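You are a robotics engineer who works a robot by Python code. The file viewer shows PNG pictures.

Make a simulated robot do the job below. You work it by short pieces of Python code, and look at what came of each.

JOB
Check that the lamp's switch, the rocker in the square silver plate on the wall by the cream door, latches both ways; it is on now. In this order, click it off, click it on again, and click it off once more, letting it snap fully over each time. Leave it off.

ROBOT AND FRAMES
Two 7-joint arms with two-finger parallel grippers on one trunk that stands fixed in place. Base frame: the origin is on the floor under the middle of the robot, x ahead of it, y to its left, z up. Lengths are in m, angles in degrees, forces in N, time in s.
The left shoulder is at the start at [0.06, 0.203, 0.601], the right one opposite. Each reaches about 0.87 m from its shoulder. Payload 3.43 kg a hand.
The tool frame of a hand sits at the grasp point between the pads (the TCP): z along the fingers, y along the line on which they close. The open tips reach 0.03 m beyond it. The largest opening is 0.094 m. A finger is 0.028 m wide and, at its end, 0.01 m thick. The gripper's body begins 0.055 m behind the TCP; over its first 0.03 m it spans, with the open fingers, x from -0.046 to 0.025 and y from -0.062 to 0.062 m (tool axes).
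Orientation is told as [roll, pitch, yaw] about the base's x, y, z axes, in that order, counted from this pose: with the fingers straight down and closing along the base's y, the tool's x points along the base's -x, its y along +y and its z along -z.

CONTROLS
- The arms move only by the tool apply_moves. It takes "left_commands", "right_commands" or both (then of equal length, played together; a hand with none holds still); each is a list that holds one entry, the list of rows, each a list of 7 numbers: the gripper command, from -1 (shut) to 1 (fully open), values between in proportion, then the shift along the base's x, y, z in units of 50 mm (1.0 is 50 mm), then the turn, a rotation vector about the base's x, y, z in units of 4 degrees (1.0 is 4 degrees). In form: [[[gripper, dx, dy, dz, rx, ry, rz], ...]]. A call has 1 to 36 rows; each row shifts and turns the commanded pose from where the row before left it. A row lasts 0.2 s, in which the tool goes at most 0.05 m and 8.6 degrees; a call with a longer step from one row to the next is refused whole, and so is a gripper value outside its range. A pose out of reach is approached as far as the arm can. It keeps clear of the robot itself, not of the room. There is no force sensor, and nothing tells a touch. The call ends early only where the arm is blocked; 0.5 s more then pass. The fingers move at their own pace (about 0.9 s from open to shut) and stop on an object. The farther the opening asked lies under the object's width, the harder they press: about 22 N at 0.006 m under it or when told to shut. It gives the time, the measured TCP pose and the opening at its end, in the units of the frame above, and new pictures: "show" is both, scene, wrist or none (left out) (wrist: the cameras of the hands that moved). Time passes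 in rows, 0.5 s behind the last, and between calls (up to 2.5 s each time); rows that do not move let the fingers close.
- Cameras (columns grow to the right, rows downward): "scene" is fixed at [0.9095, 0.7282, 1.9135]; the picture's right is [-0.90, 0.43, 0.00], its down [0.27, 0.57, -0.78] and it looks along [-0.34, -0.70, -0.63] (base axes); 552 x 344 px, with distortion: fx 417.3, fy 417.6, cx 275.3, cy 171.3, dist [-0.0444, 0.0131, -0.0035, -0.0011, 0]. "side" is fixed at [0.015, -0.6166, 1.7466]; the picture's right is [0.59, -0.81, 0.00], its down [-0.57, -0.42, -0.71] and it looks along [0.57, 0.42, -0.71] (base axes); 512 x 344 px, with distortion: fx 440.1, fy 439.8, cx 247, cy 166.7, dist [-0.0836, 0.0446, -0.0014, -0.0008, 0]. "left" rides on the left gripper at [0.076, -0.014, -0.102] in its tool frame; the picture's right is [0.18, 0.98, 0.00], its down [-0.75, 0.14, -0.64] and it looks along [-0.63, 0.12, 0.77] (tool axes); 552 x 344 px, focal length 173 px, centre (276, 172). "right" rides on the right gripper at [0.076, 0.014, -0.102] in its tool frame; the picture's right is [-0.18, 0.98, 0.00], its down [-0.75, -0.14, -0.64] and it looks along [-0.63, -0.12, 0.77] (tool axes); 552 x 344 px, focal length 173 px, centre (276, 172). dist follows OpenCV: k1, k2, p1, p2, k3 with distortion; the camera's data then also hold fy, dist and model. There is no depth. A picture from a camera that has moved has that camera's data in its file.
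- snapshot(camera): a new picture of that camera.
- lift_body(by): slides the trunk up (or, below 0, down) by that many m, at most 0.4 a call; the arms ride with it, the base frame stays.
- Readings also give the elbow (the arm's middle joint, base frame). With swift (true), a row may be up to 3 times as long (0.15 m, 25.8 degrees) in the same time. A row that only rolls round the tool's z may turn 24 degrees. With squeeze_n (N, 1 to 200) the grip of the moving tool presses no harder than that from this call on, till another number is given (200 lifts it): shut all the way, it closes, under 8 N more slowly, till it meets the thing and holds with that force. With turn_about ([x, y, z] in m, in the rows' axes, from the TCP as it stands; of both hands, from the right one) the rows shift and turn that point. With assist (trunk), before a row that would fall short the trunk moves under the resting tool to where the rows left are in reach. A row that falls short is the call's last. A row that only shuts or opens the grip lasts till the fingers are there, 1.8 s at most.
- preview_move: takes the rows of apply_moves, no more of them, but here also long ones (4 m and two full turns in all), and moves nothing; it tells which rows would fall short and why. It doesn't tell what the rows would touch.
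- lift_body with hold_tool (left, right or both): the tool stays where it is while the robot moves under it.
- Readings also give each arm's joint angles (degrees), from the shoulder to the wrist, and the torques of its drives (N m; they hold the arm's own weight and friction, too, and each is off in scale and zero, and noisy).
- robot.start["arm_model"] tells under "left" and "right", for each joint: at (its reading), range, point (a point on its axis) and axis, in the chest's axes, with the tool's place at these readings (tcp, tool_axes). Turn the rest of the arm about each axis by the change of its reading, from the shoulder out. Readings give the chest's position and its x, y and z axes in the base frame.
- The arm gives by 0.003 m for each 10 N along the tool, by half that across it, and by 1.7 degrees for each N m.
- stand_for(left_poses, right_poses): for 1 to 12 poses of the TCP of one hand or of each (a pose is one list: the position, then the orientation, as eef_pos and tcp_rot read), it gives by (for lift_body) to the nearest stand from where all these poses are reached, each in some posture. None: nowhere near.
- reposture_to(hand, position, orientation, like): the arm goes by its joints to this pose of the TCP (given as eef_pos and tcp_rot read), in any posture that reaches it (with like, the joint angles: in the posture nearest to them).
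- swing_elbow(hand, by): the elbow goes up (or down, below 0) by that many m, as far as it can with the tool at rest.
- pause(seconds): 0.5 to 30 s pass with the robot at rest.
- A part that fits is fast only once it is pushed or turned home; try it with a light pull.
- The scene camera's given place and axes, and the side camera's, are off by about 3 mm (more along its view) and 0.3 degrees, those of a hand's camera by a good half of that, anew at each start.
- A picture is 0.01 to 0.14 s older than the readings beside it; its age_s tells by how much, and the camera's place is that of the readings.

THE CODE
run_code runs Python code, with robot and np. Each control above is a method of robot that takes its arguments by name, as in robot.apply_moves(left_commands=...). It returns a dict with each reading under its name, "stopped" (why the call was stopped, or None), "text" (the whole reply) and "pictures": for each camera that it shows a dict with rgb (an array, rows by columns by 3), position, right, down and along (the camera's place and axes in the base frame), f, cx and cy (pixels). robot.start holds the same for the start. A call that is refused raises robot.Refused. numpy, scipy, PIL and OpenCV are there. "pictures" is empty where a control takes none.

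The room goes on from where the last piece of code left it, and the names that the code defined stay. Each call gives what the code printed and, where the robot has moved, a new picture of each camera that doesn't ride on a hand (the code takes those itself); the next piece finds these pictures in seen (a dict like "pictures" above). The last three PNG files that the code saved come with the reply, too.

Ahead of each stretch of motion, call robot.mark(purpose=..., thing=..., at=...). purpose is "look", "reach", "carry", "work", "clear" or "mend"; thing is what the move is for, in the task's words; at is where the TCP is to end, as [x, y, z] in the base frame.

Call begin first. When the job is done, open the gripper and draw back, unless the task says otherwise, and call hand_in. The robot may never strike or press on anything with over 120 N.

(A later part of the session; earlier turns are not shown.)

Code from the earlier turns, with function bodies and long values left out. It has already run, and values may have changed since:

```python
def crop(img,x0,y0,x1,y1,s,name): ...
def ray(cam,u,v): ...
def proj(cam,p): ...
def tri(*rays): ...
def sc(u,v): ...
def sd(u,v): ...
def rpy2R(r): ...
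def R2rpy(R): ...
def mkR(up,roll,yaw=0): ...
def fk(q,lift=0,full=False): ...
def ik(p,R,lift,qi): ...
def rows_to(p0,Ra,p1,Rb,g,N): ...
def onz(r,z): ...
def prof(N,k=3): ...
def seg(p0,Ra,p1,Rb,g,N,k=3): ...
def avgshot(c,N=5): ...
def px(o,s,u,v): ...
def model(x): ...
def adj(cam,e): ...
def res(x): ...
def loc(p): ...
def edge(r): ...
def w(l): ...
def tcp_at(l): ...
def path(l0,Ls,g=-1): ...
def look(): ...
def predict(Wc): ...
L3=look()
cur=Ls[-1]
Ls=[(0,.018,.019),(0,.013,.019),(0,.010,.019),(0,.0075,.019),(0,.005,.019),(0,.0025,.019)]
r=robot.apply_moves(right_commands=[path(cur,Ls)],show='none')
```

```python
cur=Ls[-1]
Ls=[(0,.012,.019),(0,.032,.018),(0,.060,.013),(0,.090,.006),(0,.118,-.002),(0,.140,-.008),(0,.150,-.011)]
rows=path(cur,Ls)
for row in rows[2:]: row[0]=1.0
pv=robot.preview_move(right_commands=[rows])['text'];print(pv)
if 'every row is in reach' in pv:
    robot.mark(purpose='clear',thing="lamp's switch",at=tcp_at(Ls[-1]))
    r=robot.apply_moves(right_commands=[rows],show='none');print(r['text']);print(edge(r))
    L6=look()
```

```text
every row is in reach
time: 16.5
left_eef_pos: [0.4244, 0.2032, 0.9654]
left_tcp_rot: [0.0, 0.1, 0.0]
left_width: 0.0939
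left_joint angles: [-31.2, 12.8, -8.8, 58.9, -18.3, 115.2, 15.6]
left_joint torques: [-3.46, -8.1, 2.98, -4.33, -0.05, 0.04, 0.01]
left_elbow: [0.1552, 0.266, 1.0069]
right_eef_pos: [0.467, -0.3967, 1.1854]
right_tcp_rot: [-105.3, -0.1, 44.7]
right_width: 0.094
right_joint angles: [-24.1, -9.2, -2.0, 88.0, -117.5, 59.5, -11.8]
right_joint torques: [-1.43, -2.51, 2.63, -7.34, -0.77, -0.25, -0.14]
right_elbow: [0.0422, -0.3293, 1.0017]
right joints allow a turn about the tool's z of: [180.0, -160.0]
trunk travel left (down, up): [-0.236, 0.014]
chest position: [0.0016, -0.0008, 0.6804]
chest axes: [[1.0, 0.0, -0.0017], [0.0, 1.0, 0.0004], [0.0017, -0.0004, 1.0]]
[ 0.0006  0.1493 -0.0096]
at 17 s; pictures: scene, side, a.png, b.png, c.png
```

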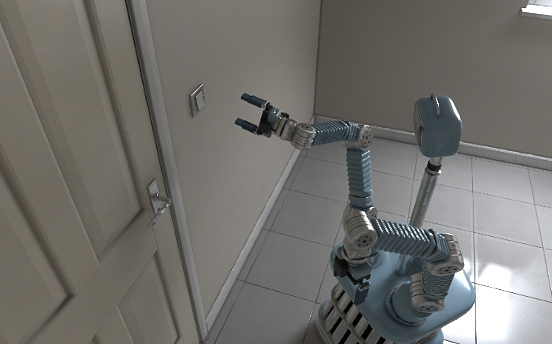

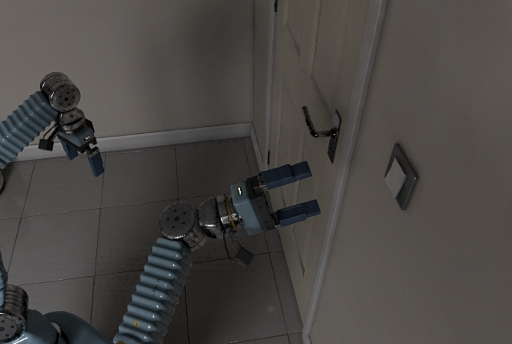

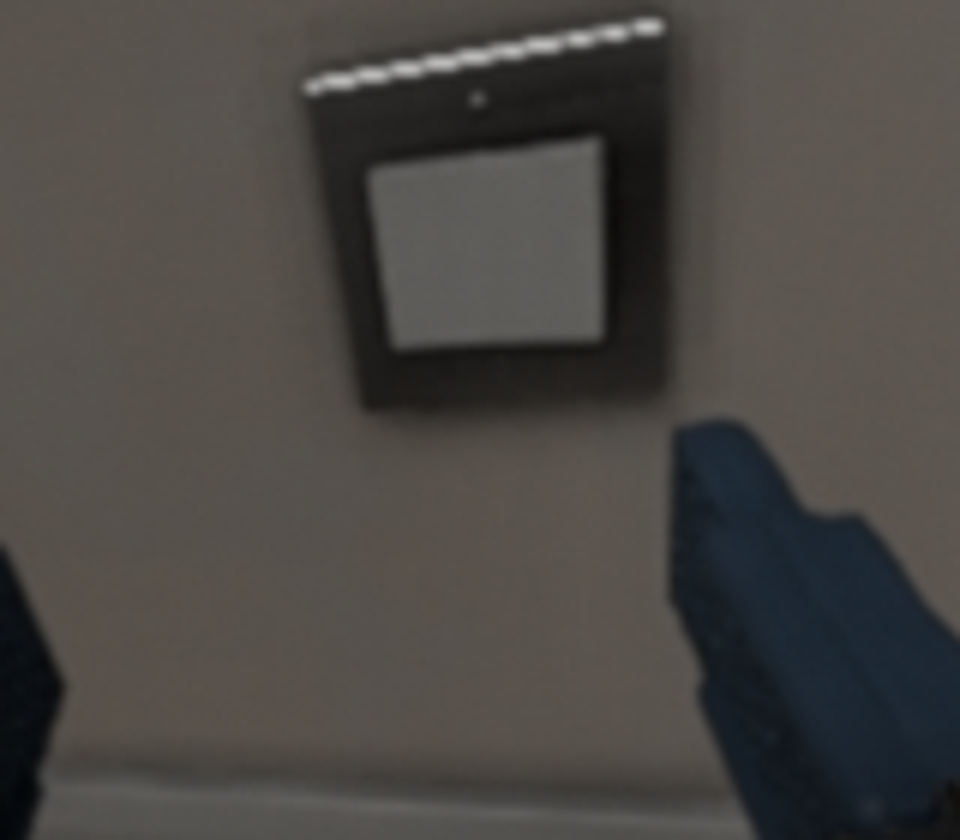

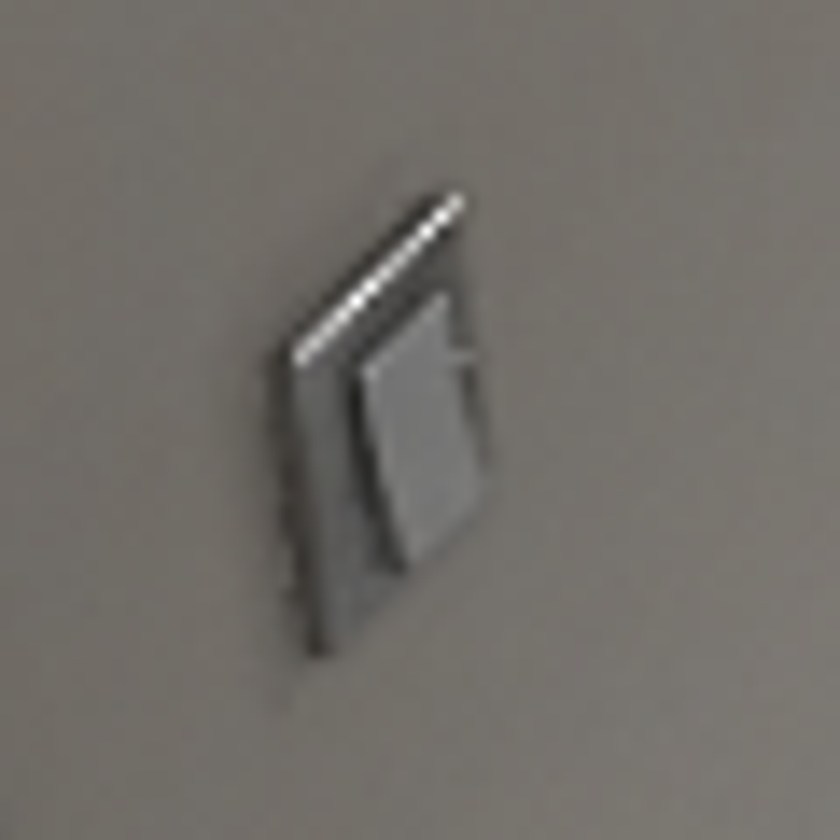

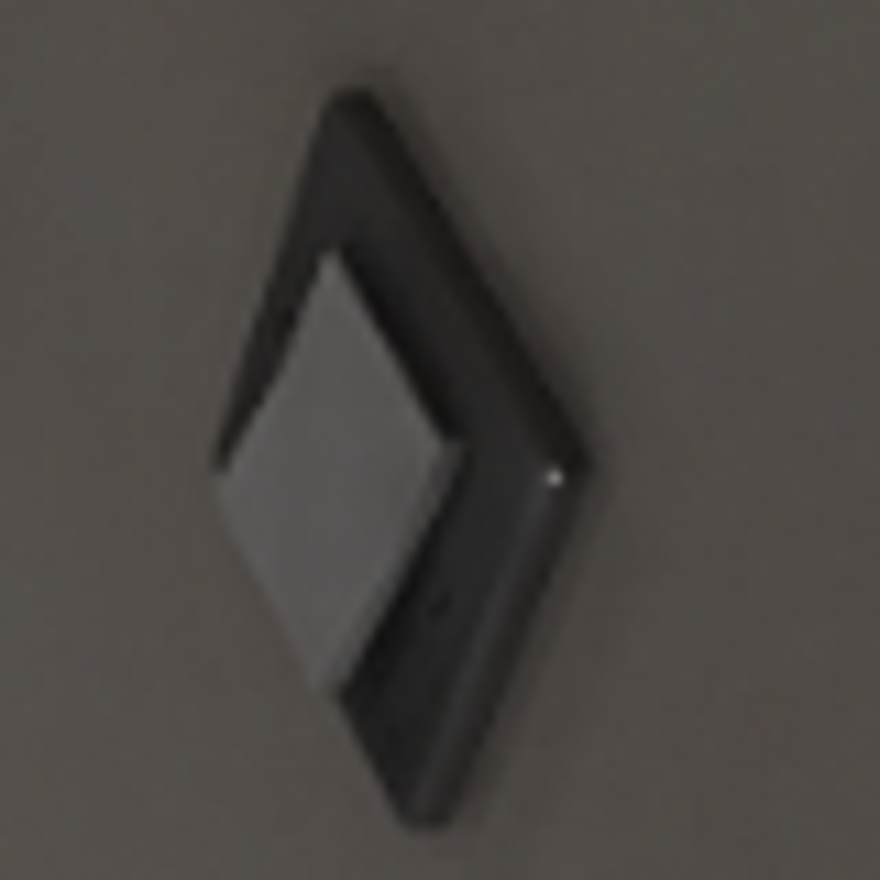

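Request:
hand_in()

```text
Handed in.
```

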